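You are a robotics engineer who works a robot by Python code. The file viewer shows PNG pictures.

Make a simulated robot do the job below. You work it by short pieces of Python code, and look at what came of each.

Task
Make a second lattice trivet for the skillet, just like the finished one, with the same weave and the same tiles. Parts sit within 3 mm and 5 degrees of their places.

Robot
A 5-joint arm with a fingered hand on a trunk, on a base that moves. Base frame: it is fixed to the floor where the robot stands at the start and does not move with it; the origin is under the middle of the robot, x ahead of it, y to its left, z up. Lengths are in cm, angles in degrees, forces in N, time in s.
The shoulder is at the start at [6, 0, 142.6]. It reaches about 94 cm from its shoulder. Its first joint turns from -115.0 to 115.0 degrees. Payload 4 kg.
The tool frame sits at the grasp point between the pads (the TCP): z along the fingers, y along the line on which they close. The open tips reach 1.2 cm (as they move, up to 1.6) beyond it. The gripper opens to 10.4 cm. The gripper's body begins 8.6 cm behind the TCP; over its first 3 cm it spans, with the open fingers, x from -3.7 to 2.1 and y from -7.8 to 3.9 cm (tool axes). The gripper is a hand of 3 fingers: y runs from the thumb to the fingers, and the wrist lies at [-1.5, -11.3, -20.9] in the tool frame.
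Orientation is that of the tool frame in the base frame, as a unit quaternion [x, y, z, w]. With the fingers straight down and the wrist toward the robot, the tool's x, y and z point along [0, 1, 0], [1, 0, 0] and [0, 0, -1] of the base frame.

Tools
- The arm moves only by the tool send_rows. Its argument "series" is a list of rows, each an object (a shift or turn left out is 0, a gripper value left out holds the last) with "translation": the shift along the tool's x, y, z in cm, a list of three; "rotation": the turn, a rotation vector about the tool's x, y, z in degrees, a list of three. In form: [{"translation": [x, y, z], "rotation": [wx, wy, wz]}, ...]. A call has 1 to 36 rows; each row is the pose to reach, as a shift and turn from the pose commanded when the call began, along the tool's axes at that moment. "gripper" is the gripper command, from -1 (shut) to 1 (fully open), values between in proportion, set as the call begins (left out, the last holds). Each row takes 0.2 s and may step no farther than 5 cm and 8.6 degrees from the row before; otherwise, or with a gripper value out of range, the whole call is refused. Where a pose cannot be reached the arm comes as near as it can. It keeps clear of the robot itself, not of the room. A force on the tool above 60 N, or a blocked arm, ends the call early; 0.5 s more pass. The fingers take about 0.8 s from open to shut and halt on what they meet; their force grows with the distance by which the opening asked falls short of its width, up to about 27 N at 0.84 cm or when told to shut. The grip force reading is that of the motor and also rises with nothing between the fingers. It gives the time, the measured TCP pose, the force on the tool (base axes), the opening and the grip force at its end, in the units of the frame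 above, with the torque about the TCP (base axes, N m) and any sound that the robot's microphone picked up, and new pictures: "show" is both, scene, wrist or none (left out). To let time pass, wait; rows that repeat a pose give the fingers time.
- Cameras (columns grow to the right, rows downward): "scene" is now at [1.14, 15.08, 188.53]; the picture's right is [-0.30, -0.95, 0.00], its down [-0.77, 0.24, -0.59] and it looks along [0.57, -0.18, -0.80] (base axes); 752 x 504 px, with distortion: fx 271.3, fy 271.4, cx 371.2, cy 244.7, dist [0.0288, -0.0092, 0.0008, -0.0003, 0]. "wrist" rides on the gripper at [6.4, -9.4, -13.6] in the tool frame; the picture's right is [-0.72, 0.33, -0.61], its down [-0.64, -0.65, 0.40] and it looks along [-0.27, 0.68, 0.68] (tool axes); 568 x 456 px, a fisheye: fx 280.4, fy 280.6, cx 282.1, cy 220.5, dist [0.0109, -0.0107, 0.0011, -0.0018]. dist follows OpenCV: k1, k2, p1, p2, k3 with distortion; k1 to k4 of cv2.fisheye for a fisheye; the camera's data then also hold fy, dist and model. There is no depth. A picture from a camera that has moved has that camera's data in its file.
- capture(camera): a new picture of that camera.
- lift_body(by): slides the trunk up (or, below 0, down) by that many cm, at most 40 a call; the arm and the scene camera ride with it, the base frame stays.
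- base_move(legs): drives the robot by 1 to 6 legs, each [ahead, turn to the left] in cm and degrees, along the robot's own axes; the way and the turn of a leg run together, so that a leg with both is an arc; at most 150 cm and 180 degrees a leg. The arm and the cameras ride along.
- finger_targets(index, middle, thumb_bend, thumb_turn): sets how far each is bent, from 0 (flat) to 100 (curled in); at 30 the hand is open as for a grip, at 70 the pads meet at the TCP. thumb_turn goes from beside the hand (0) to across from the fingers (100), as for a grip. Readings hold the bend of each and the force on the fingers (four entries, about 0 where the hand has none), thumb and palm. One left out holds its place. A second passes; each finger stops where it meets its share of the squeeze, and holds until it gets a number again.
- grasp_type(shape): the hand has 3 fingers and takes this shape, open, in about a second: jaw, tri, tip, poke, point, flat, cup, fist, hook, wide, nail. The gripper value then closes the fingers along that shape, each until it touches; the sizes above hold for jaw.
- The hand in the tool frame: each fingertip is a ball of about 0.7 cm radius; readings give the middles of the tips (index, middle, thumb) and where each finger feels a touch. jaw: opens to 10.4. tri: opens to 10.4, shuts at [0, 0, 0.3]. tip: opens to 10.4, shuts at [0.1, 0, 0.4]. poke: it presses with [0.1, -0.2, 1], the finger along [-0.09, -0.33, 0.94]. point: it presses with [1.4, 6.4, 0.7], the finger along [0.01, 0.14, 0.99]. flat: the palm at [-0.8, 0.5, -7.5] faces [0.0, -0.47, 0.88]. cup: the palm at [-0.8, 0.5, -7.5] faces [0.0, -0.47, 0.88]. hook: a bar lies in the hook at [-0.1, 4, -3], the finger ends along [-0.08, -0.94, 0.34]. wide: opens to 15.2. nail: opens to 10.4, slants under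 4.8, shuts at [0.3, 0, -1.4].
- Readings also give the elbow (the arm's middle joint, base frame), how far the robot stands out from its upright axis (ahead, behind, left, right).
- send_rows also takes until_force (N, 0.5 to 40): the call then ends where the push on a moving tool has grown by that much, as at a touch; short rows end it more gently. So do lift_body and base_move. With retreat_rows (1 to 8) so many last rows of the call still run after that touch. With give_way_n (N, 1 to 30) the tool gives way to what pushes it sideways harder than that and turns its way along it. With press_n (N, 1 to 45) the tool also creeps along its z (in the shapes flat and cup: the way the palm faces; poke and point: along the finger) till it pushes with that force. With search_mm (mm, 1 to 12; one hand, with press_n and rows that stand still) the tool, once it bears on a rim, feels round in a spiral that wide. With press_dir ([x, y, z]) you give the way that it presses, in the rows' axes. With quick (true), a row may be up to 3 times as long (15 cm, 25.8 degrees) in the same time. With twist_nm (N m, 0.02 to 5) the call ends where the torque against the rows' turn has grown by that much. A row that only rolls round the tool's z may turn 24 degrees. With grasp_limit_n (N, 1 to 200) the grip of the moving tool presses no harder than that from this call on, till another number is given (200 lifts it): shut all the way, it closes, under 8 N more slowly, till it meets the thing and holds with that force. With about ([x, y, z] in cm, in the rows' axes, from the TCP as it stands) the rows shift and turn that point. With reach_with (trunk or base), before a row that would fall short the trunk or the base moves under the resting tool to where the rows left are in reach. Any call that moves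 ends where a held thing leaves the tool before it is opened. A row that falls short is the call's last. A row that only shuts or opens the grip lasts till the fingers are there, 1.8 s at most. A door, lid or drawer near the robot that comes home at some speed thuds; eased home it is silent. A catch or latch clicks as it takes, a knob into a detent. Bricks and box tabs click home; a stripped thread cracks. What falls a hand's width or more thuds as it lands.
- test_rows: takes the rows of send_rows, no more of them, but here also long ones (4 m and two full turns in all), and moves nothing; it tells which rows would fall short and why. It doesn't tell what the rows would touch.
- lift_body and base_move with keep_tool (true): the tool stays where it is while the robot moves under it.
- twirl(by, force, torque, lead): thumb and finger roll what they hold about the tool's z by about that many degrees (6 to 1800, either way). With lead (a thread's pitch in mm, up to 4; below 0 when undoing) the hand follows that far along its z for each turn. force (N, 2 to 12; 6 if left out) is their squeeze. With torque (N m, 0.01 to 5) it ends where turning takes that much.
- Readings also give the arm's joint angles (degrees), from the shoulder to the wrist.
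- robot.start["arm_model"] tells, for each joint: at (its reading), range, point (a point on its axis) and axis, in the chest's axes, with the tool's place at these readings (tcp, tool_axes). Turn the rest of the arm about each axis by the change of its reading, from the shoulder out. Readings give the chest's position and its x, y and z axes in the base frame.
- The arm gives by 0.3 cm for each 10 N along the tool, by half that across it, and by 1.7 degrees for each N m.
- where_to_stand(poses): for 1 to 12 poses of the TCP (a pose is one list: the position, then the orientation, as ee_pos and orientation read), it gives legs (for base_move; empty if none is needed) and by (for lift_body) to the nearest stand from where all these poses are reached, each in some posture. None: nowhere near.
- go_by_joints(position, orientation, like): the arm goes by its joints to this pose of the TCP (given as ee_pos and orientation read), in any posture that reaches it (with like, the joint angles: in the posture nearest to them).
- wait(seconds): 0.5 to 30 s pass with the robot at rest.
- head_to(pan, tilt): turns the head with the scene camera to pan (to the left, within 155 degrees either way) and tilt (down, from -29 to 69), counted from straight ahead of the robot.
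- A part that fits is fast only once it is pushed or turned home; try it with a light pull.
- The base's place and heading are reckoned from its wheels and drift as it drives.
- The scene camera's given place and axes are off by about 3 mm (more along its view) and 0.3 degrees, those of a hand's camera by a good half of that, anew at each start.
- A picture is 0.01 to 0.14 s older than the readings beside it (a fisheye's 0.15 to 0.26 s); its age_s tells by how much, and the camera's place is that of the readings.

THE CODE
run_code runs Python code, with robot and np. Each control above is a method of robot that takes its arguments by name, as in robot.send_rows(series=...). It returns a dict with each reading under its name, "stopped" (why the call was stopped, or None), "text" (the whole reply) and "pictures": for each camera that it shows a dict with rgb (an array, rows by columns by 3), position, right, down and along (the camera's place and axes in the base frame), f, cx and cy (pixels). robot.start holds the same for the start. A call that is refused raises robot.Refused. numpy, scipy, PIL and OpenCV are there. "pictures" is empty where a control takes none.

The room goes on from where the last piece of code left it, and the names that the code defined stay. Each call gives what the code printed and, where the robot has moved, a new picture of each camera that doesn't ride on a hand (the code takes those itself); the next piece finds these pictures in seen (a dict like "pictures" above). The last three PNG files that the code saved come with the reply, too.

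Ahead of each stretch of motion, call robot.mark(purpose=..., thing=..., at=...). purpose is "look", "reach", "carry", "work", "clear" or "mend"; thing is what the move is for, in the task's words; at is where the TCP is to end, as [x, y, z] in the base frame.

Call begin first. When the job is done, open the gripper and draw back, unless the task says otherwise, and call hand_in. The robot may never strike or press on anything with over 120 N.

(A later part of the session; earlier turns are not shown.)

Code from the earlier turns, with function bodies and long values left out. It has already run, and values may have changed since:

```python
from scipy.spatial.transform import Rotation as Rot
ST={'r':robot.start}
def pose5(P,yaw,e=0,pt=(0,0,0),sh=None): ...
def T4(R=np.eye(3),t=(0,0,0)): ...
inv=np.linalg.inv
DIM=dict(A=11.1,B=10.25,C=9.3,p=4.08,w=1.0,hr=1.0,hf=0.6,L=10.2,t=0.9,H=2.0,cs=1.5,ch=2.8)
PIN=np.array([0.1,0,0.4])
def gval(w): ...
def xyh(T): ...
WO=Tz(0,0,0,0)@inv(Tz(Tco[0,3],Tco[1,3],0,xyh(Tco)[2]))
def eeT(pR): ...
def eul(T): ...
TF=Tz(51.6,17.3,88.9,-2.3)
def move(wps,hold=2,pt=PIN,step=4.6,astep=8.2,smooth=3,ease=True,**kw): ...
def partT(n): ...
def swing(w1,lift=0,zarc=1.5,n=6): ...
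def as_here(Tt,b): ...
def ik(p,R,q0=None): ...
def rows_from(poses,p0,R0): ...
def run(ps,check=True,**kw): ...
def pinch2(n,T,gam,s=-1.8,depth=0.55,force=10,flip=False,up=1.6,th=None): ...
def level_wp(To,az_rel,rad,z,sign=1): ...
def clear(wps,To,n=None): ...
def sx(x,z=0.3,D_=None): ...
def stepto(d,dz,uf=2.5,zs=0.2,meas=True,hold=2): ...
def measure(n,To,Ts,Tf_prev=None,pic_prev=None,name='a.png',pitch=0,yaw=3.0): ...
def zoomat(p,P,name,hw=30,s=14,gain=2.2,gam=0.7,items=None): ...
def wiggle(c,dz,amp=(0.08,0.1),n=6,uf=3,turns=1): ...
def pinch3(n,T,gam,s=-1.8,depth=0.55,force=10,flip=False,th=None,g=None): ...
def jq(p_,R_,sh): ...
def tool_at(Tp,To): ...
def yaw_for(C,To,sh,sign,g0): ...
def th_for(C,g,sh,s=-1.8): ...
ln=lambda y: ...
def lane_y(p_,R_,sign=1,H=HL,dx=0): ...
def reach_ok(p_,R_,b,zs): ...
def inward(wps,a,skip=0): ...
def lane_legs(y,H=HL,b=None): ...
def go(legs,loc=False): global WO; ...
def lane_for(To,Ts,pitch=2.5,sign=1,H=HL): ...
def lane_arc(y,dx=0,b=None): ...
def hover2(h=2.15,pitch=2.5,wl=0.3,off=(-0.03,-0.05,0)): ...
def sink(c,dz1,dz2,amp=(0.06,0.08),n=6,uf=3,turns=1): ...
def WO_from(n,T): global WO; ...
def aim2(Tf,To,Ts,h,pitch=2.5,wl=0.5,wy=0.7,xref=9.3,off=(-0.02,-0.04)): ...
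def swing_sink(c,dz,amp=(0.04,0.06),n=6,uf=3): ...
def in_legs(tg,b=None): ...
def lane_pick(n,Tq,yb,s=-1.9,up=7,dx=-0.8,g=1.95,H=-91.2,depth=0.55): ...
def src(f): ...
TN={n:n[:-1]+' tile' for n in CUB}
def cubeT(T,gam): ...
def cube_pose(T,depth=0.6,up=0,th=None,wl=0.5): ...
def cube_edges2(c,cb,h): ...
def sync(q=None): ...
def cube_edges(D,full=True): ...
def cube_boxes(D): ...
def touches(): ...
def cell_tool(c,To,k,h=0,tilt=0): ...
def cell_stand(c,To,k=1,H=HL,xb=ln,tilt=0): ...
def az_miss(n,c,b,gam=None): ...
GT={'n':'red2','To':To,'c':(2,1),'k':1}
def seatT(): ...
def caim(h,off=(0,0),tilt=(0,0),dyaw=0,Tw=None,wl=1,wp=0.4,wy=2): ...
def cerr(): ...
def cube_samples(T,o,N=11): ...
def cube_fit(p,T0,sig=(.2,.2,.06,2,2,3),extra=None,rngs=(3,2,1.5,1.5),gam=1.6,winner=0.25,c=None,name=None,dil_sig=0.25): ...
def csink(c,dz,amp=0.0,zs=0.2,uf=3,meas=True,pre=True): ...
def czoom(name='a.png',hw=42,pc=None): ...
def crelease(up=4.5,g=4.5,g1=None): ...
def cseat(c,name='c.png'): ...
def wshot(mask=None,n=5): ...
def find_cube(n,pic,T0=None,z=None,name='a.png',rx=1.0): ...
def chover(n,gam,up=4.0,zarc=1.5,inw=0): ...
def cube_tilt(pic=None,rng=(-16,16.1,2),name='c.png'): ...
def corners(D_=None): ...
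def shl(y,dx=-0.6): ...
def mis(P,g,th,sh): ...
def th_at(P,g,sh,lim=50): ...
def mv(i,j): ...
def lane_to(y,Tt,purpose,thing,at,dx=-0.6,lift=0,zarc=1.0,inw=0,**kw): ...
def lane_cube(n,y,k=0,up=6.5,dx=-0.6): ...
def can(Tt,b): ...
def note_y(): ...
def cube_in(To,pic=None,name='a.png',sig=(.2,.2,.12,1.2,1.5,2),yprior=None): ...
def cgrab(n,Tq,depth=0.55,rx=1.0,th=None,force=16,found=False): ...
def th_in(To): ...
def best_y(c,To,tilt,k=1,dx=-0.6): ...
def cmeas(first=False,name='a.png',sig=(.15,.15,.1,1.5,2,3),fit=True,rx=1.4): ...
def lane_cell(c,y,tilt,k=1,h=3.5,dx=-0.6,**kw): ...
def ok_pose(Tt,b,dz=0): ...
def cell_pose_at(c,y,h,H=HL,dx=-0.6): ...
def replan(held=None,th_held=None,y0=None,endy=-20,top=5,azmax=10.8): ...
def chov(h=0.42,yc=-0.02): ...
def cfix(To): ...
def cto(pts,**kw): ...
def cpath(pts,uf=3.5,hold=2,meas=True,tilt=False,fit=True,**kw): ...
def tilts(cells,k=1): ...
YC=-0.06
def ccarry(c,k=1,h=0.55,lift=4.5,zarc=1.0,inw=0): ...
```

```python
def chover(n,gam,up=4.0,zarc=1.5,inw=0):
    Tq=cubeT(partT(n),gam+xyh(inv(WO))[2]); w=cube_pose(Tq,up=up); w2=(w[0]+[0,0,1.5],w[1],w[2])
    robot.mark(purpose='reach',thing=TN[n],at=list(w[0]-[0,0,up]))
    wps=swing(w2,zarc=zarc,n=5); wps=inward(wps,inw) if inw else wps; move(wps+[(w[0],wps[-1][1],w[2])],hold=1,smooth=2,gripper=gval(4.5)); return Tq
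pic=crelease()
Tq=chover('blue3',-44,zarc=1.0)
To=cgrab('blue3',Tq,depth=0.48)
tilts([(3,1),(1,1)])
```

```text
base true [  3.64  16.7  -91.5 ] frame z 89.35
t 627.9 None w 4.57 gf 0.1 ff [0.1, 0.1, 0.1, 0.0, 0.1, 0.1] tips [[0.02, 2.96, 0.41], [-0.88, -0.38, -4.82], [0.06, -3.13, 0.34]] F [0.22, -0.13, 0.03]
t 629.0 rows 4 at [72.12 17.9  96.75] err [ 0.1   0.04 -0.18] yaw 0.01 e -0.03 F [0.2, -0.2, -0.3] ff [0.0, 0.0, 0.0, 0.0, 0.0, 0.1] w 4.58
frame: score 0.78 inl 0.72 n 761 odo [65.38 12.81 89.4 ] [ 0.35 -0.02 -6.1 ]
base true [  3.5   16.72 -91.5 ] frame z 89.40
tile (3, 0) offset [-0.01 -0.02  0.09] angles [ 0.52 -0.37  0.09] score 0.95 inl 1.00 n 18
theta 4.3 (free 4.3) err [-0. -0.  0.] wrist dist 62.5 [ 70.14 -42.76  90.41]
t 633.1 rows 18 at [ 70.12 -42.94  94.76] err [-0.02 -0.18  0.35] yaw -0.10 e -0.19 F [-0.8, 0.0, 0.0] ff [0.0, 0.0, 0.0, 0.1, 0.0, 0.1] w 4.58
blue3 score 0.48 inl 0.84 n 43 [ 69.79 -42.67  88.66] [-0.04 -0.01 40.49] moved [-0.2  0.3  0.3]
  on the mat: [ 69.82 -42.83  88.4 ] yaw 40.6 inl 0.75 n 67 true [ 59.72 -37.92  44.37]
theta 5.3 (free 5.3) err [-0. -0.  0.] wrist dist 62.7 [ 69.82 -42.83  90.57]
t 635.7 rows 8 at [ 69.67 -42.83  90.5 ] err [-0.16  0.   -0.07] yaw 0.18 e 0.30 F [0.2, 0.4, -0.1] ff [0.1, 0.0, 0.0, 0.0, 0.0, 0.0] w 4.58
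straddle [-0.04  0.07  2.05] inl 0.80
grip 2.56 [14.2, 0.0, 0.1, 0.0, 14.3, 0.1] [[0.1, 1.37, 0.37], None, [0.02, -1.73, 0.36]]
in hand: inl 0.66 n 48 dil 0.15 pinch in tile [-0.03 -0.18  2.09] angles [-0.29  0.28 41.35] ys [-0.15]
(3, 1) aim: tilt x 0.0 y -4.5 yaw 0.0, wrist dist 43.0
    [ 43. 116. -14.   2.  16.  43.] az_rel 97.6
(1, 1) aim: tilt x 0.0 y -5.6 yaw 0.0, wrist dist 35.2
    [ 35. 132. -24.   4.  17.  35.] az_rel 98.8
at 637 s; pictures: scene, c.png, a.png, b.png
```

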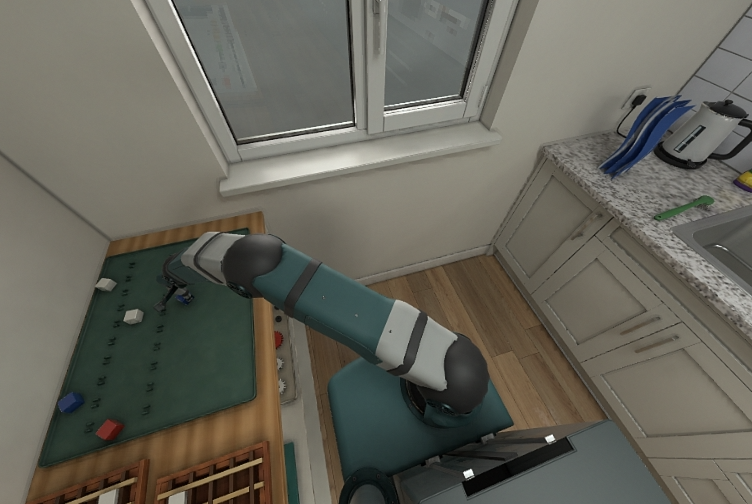

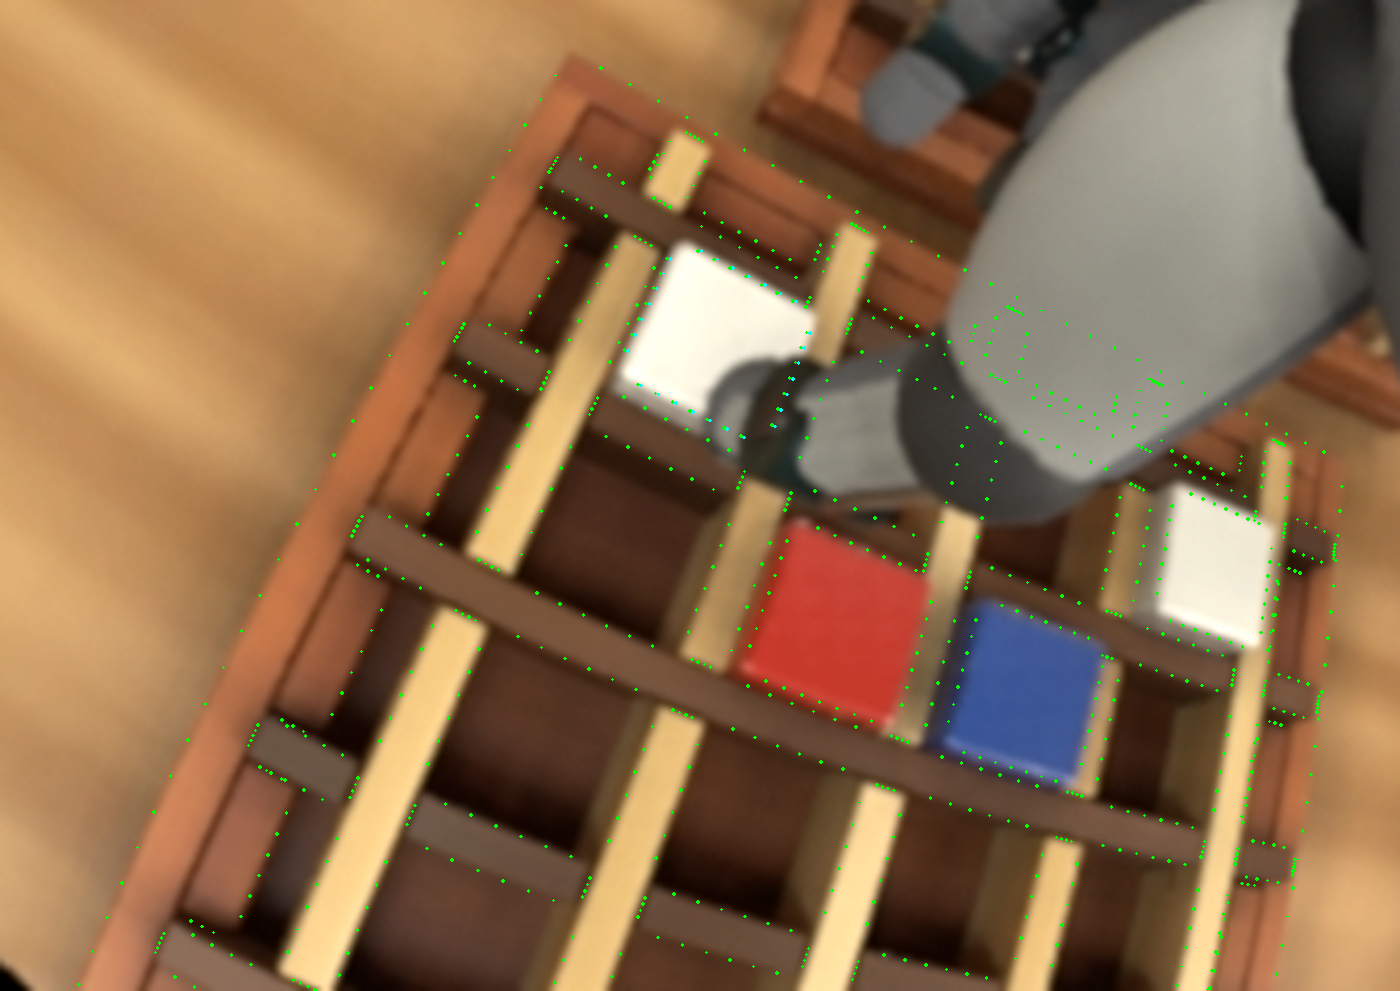

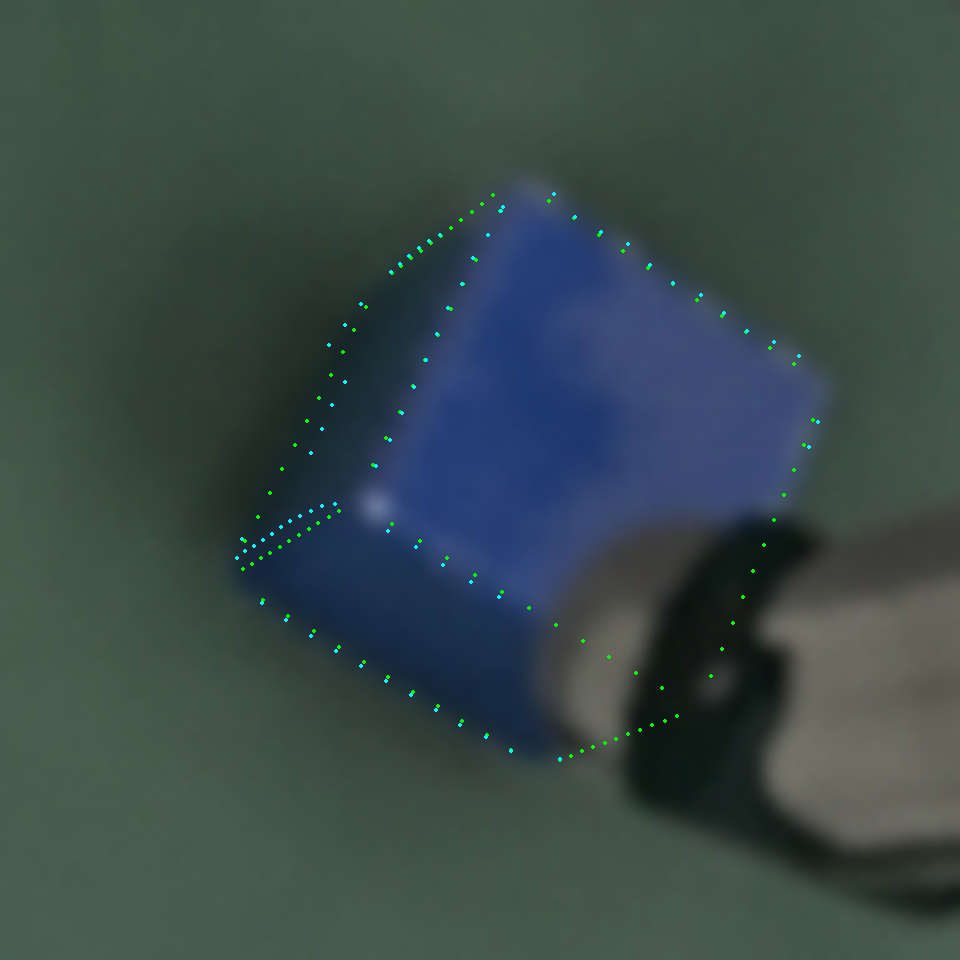

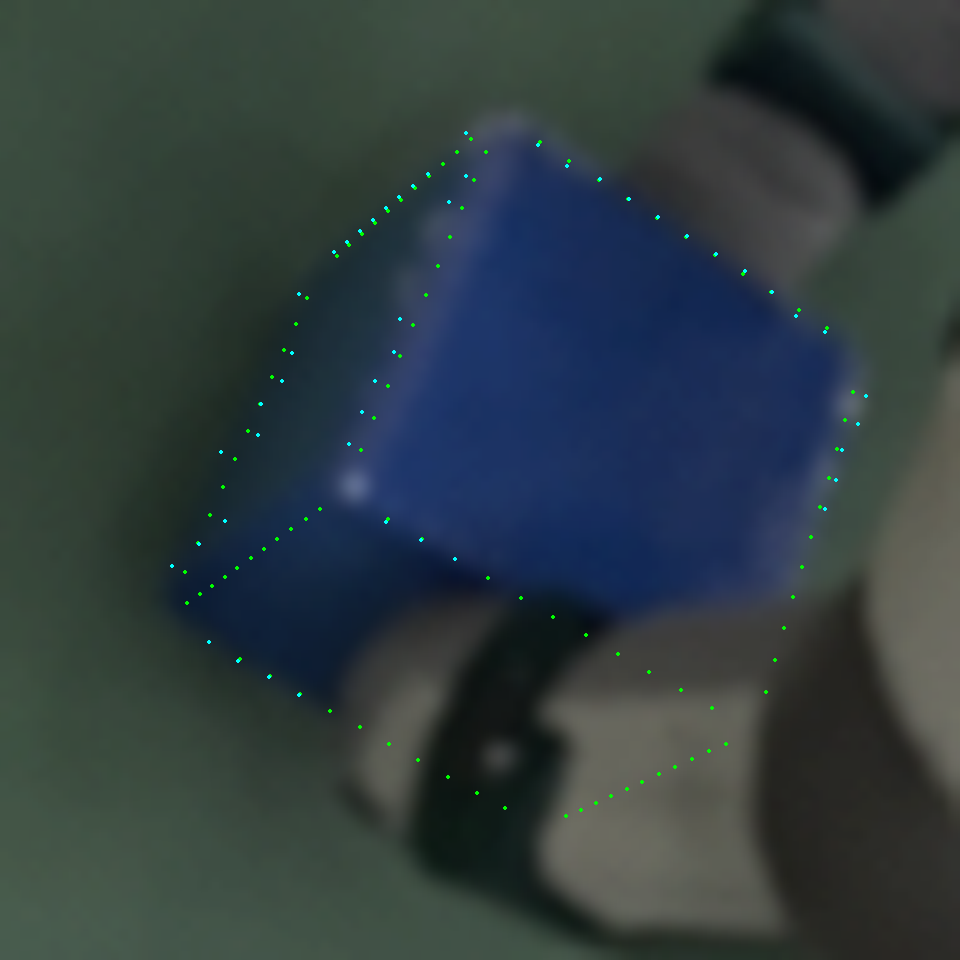

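```python
ccarry((3,1),h=0.6); czoom('b.png'); _=cube_in(GT['To'],GT['pic'],name='c.png')
```

```text
aim: tilt x 0.0 y -4.5 yaw 0.0, wrist dist 43.0
aim: tilt x 0.0 y -4.6 yaw 0.0, wrist dist 43.1
t 641.6 rows 18 at [71.82 13.98 93.76] err [ 0.02 -0.06 -0.02] yaw -0.04 e 0.34 F [0.02, -0.17, -0.41] ff [14.2, 0.0, 0.1, 0.1, 14.0, 0.1] w 2.56
in hand: inl 0.74 n 68 dil 0.06 pinch in tile [-0.13 -0.17  2.1 ] angles [ 0.17 -3.97 82.62] ys [-0.15 -0.16]
frame: score 0.79 inl 0.71 n 721 odo [65.27 12.78 89.18] [ 0.45  0.12 -6.13]
tile vs cell: bottom x 0.21 y -0.20 above slats 0.48 | tilt x 0.0 y -3.5 yaw -1.2
bottom corners [[1.77, 1.3, 0.57], [1.7, -1.76, 0.57], [-1.35, -1.7, 0.38], [-1.29, 1.36, 0.38]] pinch [-0.06 -0.36  4.52]
by the first grip fit: [ 0.13 -0.2   0.48] [-0.41 -4.16  0.01]
in hand: inl 0.74 n 68 dil 0.05 pinch in tile [-0.13 -0.17  2.1 ] angles [ 0.3  -3.85 82.55] ys [-0.15 -0.16]
at 642 s; pictures: scene, a.png, b.png, c.png
```

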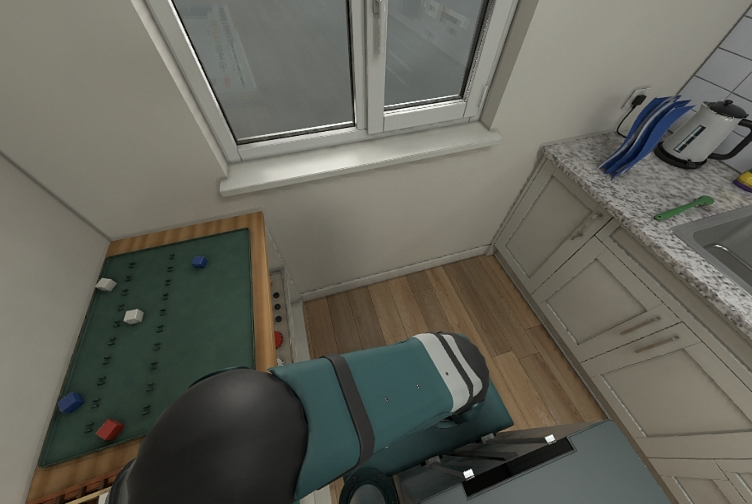

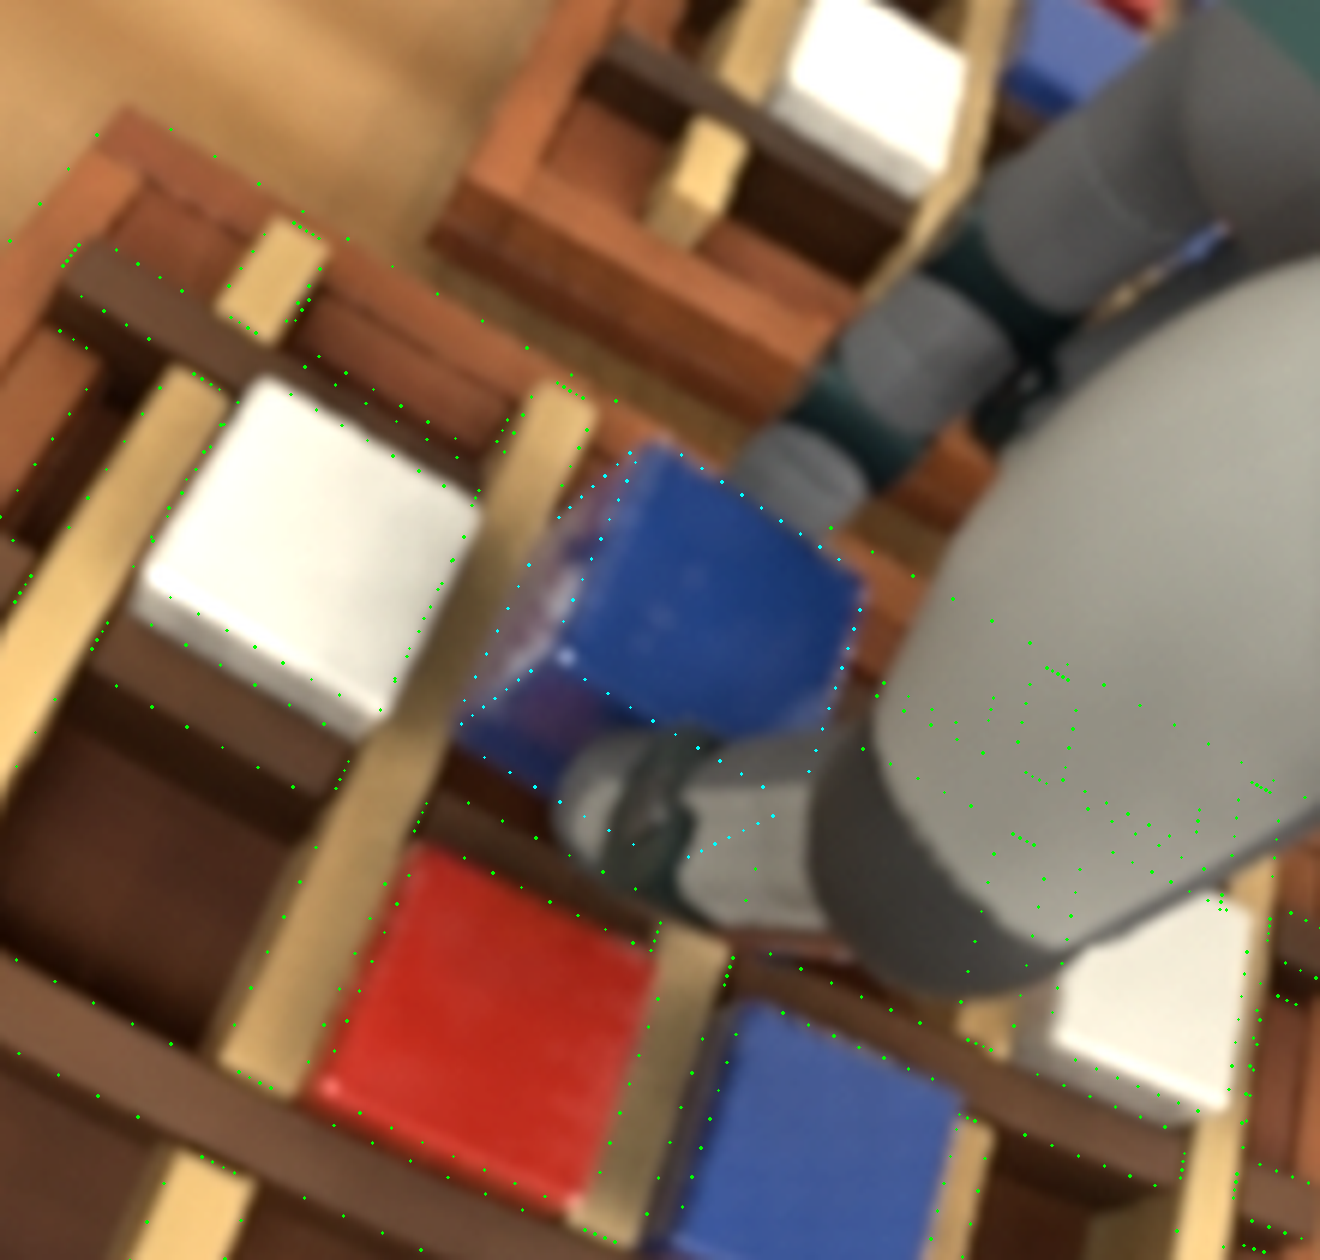

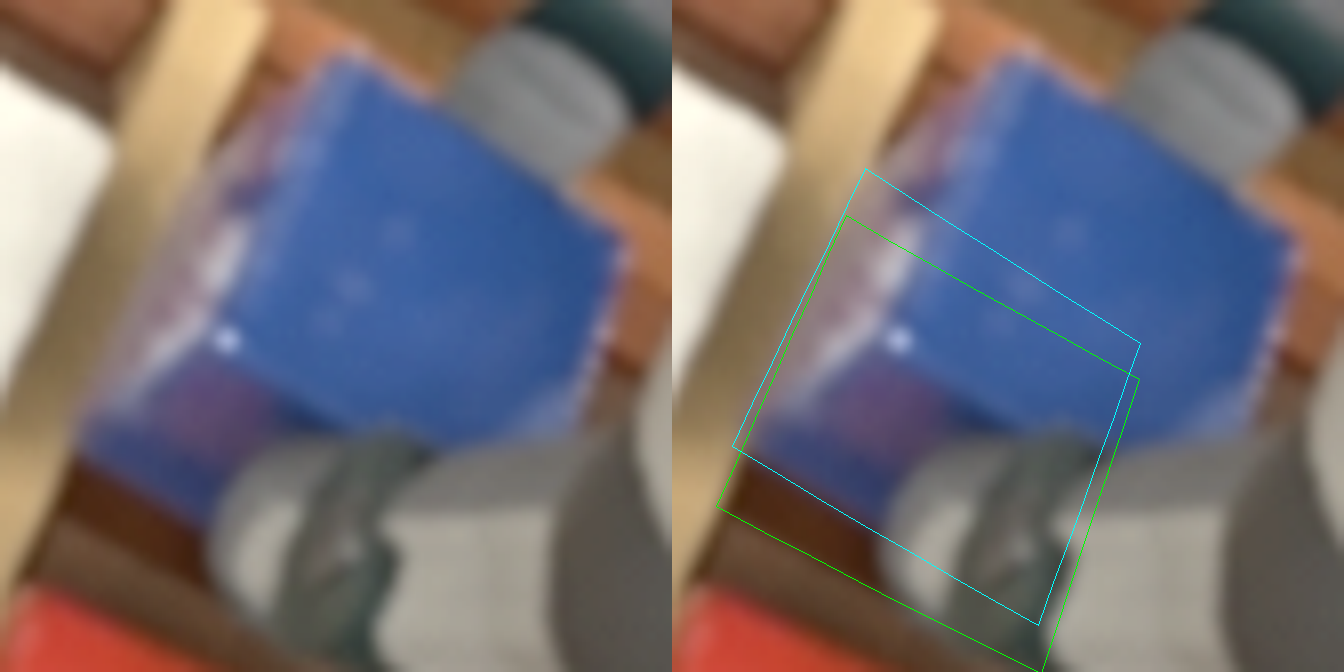

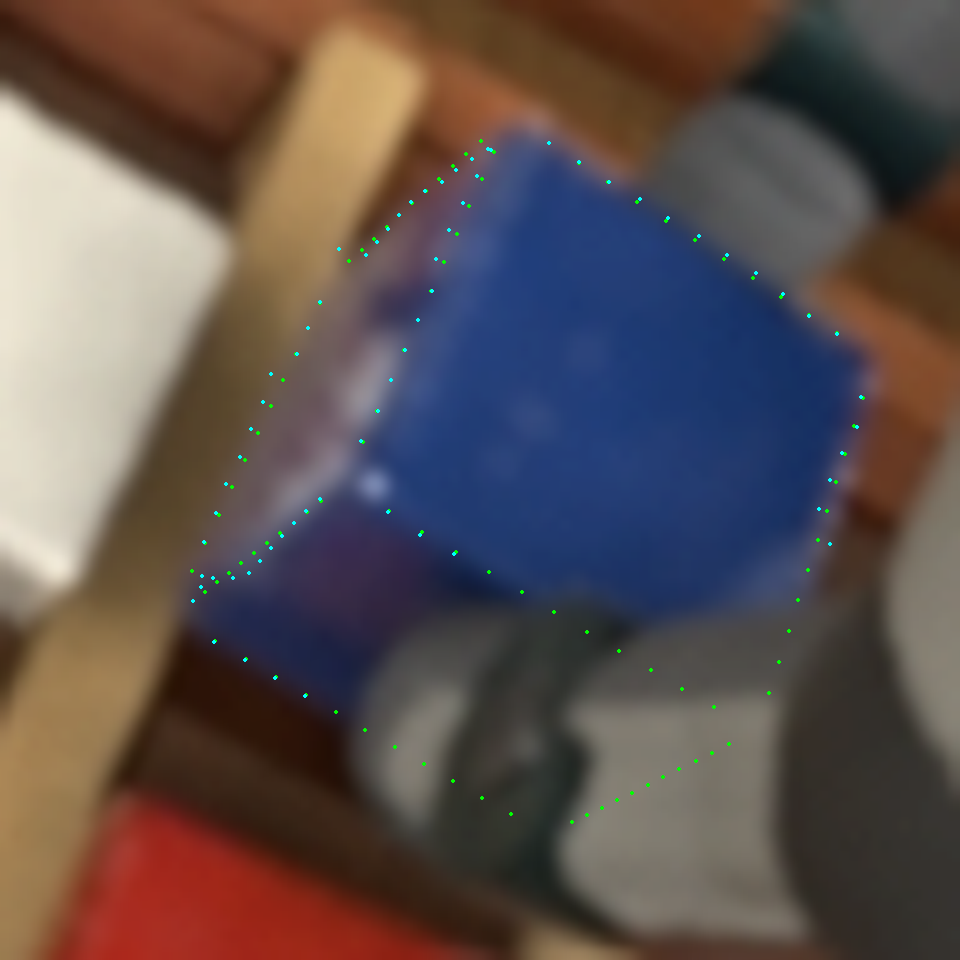

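```python
def blend(A,B,f=0.5):
    D=inv(A)@B; return A@T4(Rot.from_rotvec(Rot.from_matrix(D[:3,:3]).as_rotvec()*f).as_matrix(),D[:3,3]*f)
cfix(blend(GT['To0'],GT['To'],0.4))
r=cto([(0.10,-0.1,0.35),(0.09,-0.09,0.2),(0.09,-0.09,0.1)],fit=False,hold=2); czoom('b.png')
```

```text
tile vs cell: bottom x 0.16 y -0.20 above slats 0.48 | tilt x -0.2 y -3.9 yaw -0.5
bottom corners [[1.7, 1.32, 0.58], [1.67, -1.74, 0.59], [-1.38, -1.72, 0.38], [-1.35, 1.34, 0.37]] pinch [-0.06 -0.36  4.52]
t 642.8 moved [-0.17 -0.1  -0.16] z 93.54 F [0.67, -0.05, -0.62] ff [14.2, 0.0, 0.0, 0.0, 14.1, 0.0] w 2.56
frame: score 0.79 inl 0.72 n 715 odo [65.24 12.75 89.18] [ 0.41  0.26 -6.05]
tile vs cell: bottom x 0.09 y -0.13 above slats 0.24 | tilt x -0.3 y -3.9 yaw -0.5
moved in cell axes [-0.07  0.07 -0.24] asked [-0.07  0.11 -0.38]
bottom corners [[1.63, 1.39, 0.33], [1.6, -1.67, 0.35], [-1.45, -1.64, 0.14], [-1.42, 1.42, 0.12]] pinch [-0.12 -0.29  4.28]
at 643 s; pictures: scene, a.png, b.png
```

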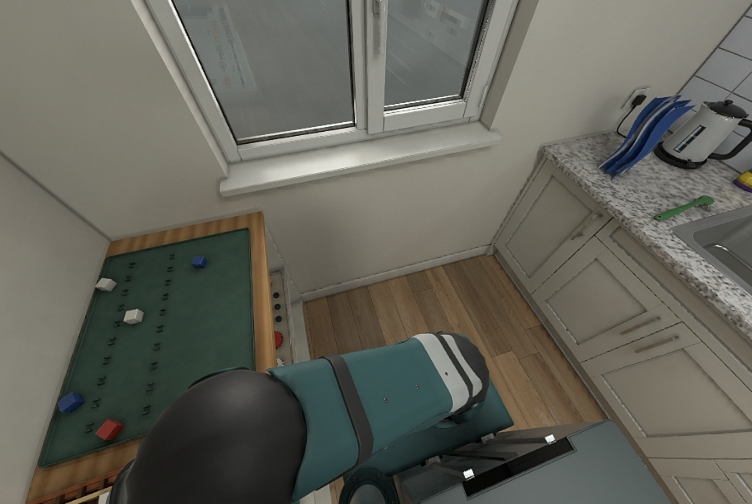

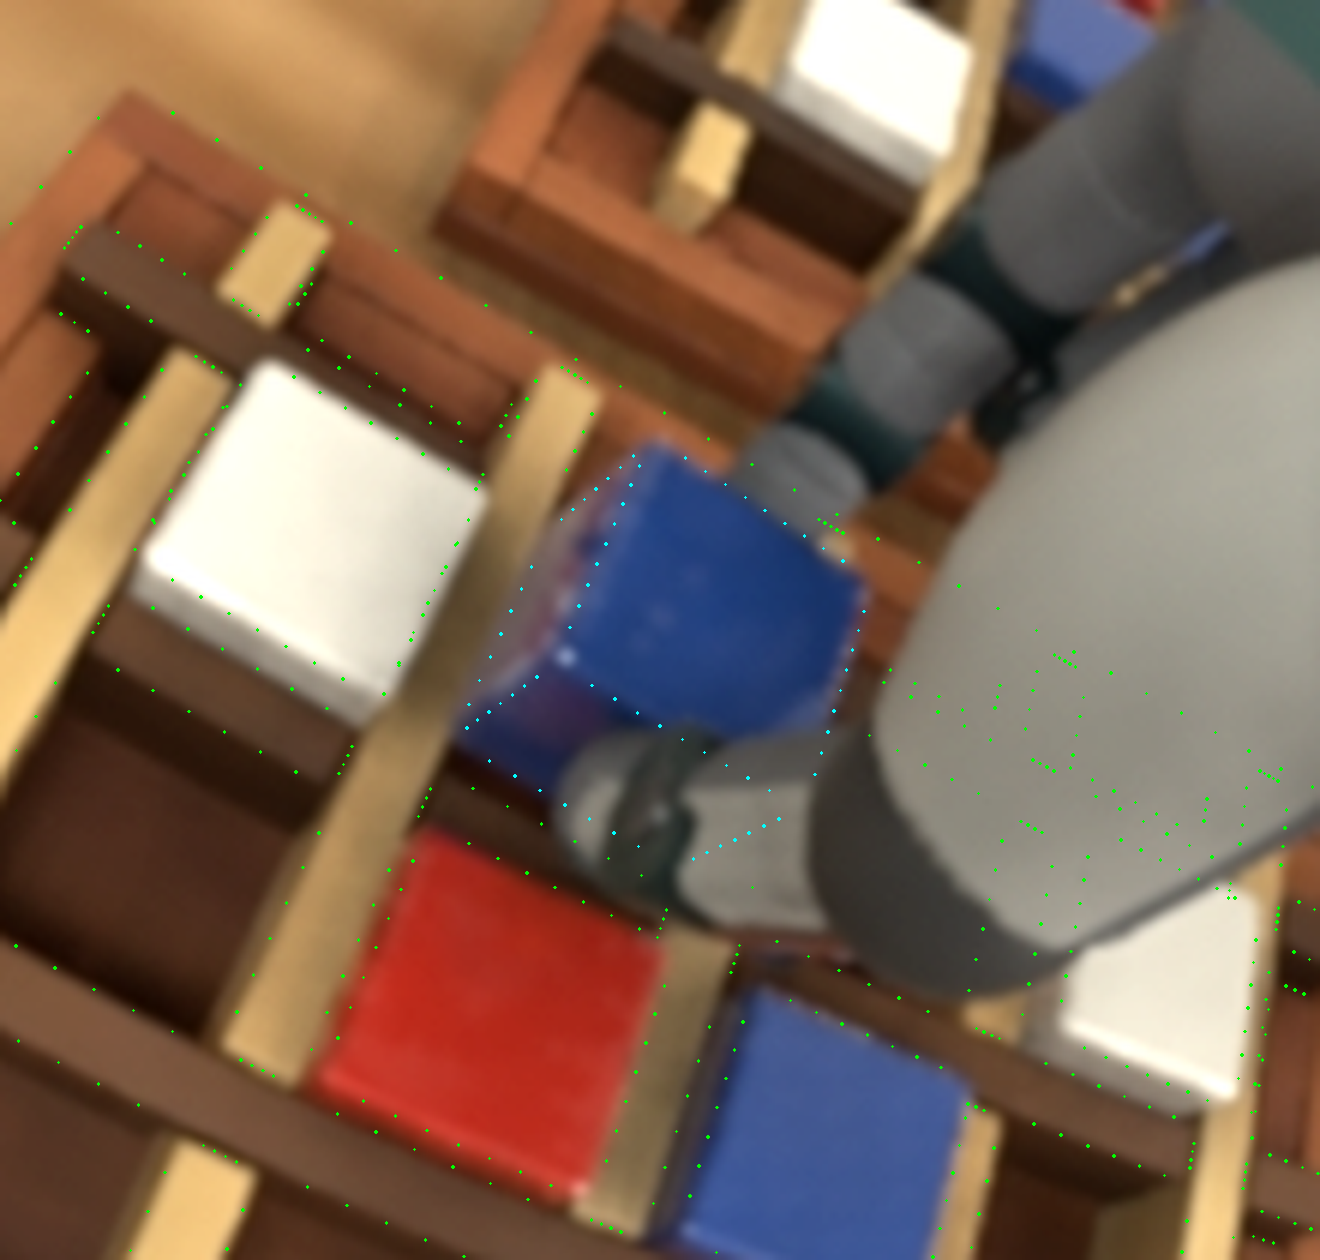

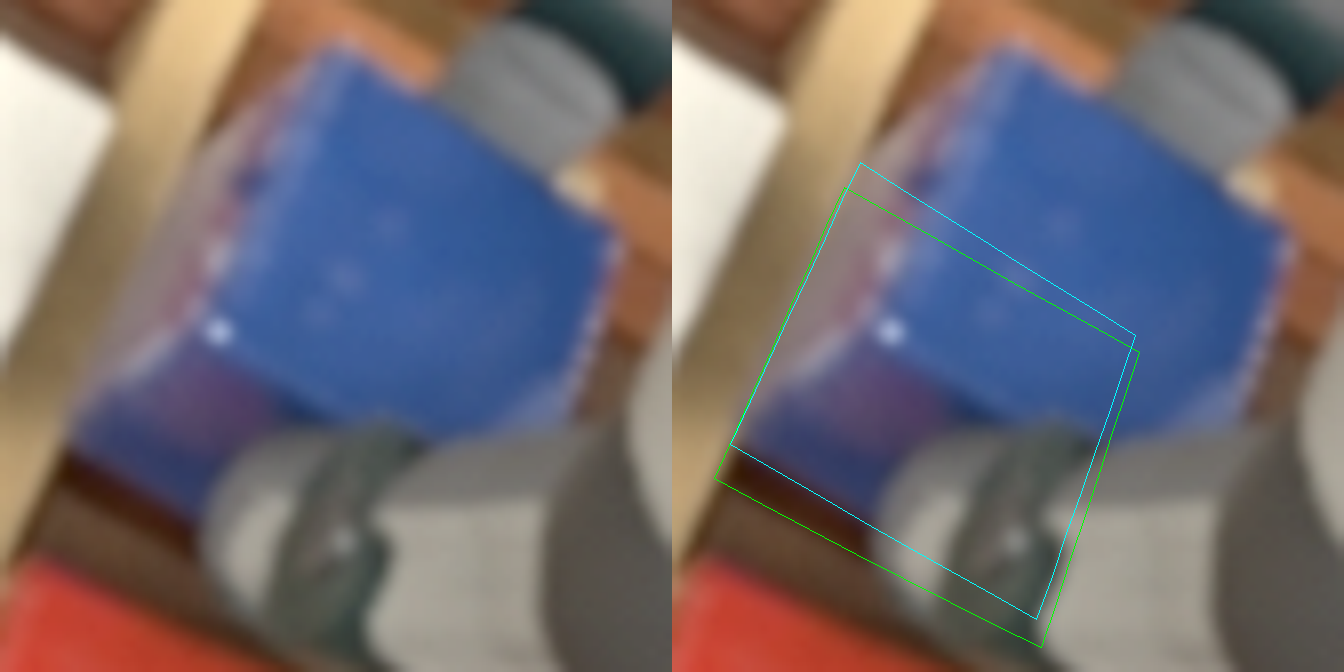

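```python
r=cto([(0.06,-0.07,0.18),(0.0,-0.07,0.05),(-0.05,-0.07,-0.08),(-0.04,-0.08,-0.25),(-0.01,-0.08,-0.42)],fit=False,uf=2.5); czoom('b.png')
```

```text
STOPPED stopped in row 7: the force on the tool changed by as much as was asked; the commanded pose now lies on the row's line, as far along as the tool got
t 644.7 moved [-0.19 -0.09 -0.55] z 92.89 F [1.08, -0.36, 0.45] ff [14.1, 0.0, 0.1, 0.1, 14.2, 0.0] w 2.47
frame: score 0.79 inl 0.72 n 707 odo [65.35 12.73 89.2 ] [ 0.16  0.16 -6.2 ]
tile vs cell: bottom x 0.00 y -0.02 above slats -0.36 | tilt x -0.2 y -4.0 yaw -0.5
moved in cell axes [-0.09  0.11 -0.6 ] asked [-0.1   0.05 -0.66]
bottom corners [[1.54, 1.5, -0.26], [1.52, -1.56, -0.25], [-1.54, -1.54, -0.46], [-1.51, 1.52, -0.47]] pinch [-0.21 -0.18  3.68]
at 645 s; pictures: scene, a.png, b.png
```

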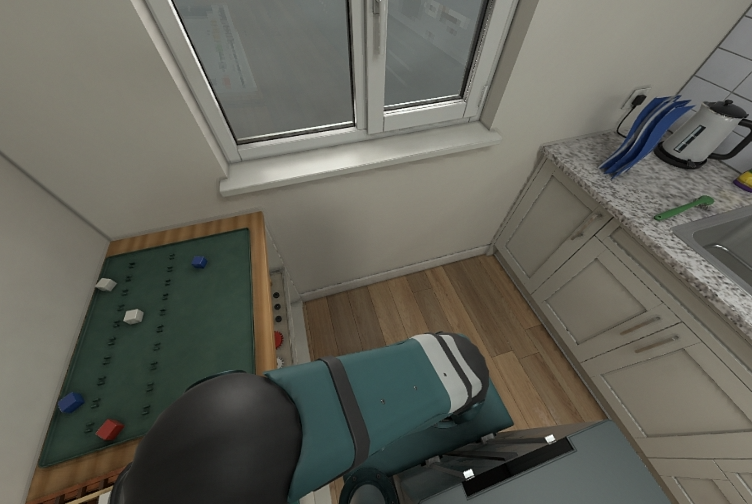

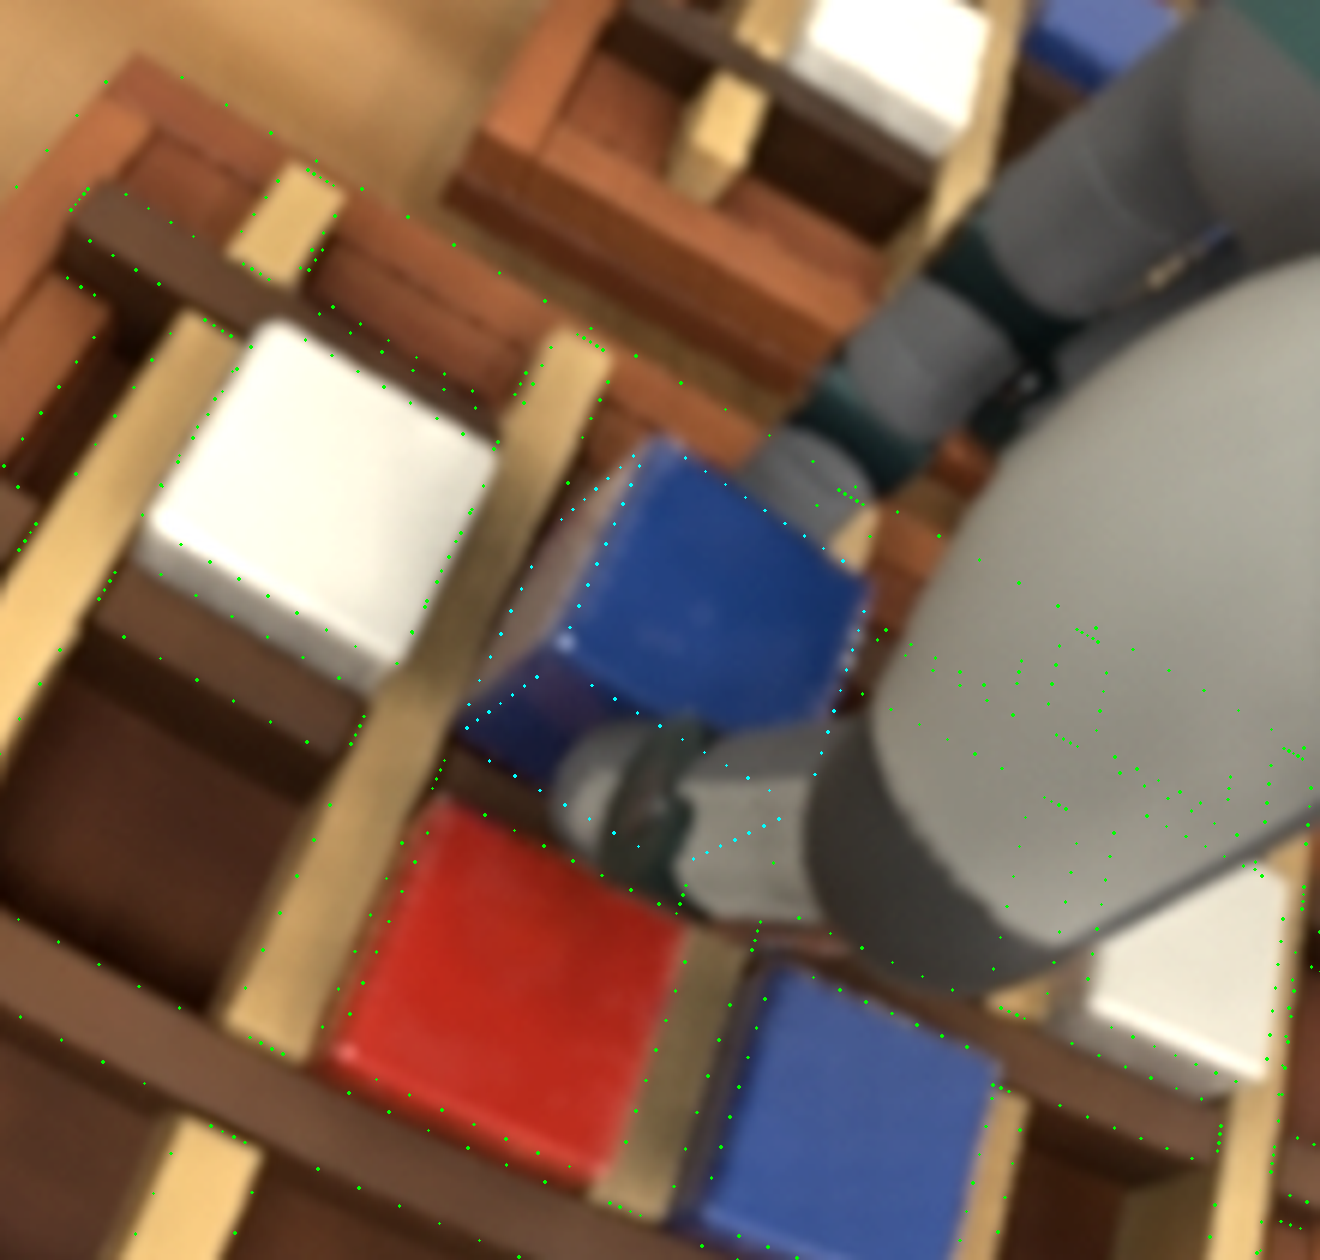

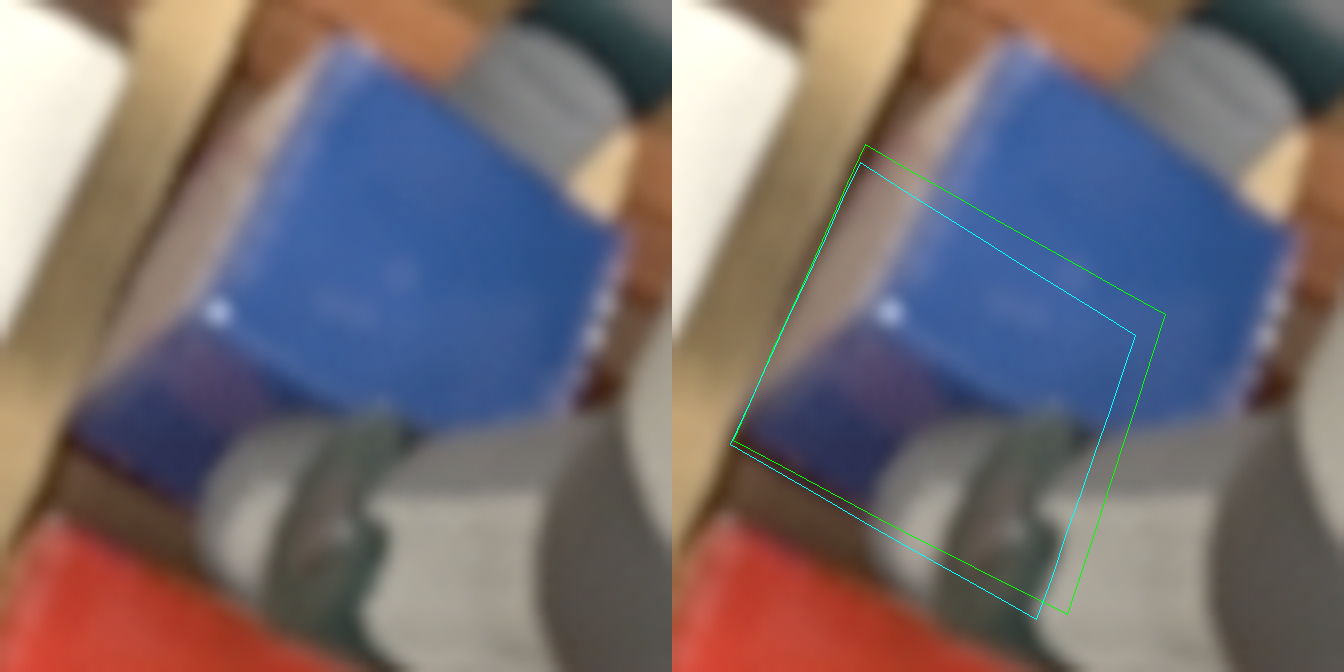

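```python
Tb4=GT['To']
T_,_,_=cube_in(Tb4,GT['pic'],name='c.png',sig=(.15,.2,.12,2,3,4)); cfix(T_)
T_,_,_=cube_in(T_,GT['pic'],name='c.png',sig=(.15,.2,.12,2,3,4)); cfix(T_); czoom('b.png'); print(ST['r']['fingertips'],ST['r']['touch'],ST['r']['ft_torque'])
```

```text
in hand: inl 0.88 n 68 dil 0.17 pinch in tile [-0.11 -0.15  2.03] angles [-0.11 -2.15 79.26] ys [-0.15 -0.16 -0.12]
tile vs cell: bottom x -0.02 y -0.06 above slats -0.30 | tilt x -0.3 y -2.0 yaw -4.5
bottom corners [[1.62, 1.35, -0.25], [1.38, -1.7, -0.24], [-1.67, -1.46, -0.35], [-1.42, 1.59, -0.36]] pinch [-0.21 -0.18  3.68]
in hand: inl 0.86 n 68 dil 0.16 pinch in tile [-0.12 -0.16  2.02] angles [-0.11 -2.   79.1 ] ys [-0.15 -0.16 -0.12]
tile vs cell: bottom x -0.02 y -0.05 above slats -0.29 | tilt x -0.3 y -1.9 yaw -4.7
bottom corners [[1.63, 1.35, -0.25], [1.38, -1.7, -0.23], [-1.67, -1.45, -0.33], [-1.42, 1.6, -0.35]] pinch [-0.21 -0.18  3.68]
[[0.0, 1.84, 0.42], [-0.79, -0.25, -5.9], [0.02, -2.18, 0.26]] [[-0.01, 1.37, 0.37], None, [0.05, -1.64, 0.41]] [-0.01, 0.04, 0.01]
at 645 s; pictures: c.png, b.png
```

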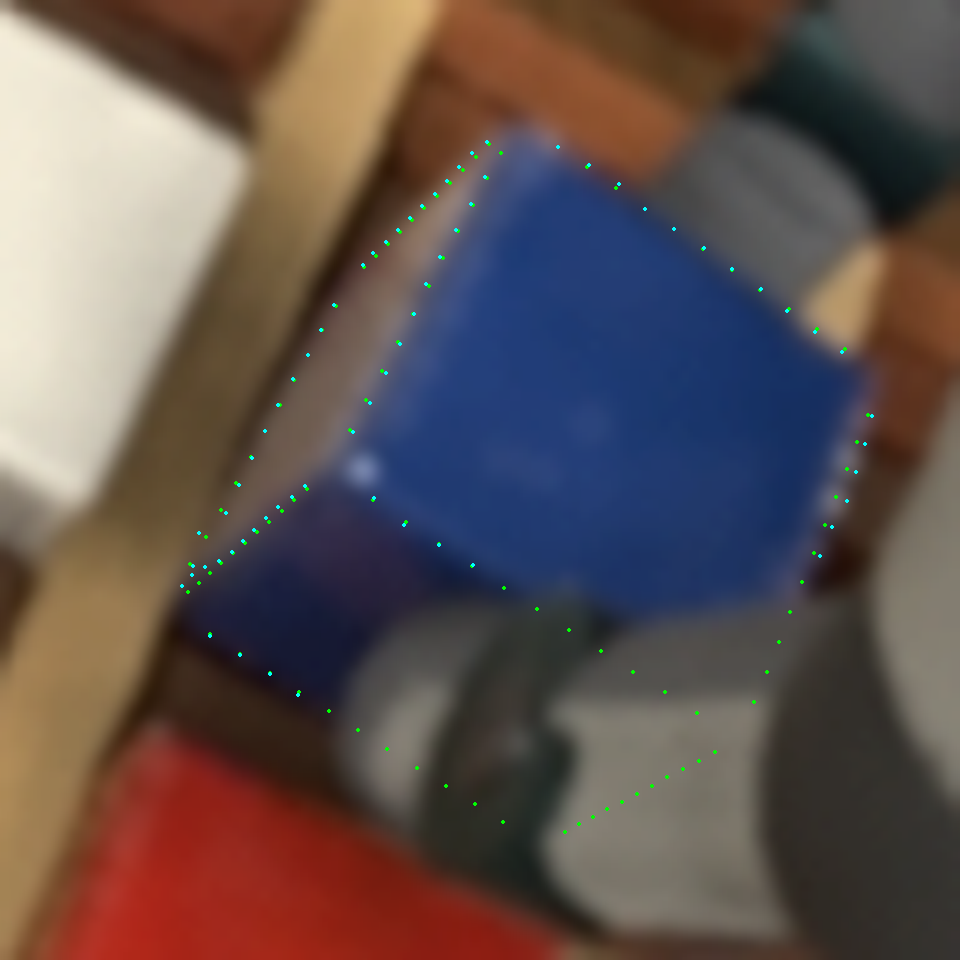

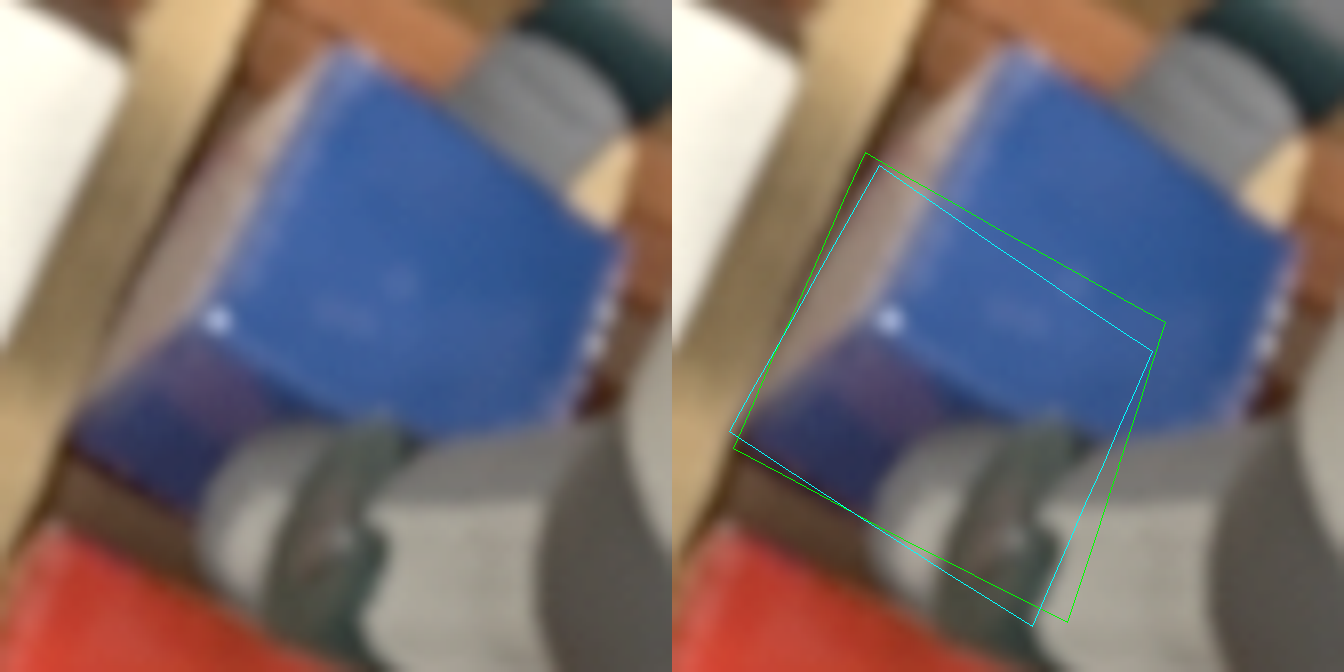

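```python
r=cpath([(0.01,-0.03,-0.08),(0.03,-0.04,-0.16),(0.04,-0.04,-0.24)],uf=3,tilt=True); czoom('b.png')
```

```text
t 646.2 moved [-0.18  0.01 -0.21] z 92.65 F [0.65, 0.42, -0.44] ff [14.3, 0.0, 0.0, 0.0, 14.1, 0.0] w 2.43
in hand: inl 0.70 n 69 dil 0.13 pinch in tile [-0.1  -0.14  2.02] angles [-0.33 -2.5  79.78] ys [-0.15 -0.16 -0.12 -0.1 ]
frame: score 0.79 inl 0.74 n 708 odo [65.28 12.77 89.29] [ 0.3   0.26 -6.1 ]
tile vs cell: bottom x -0.06 y -0.06 above slats -0.57 | tilt x -0.6 y -2.2 yaw -4.1
moved in cell axes [-0.03  0.02 -0.28] asked [ 0.04 -0.04 -0.24]
bottom corners [[1.58, 1.36, -0.53], [1.36, -1.69, -0.5], [-1.69, -1.47, -0.62], [-1.47, 1.58, -0.65]] pinch [-0.24 -0.17  3.4 ]
at 646 s; pictures: scene, a.png, b.png
```

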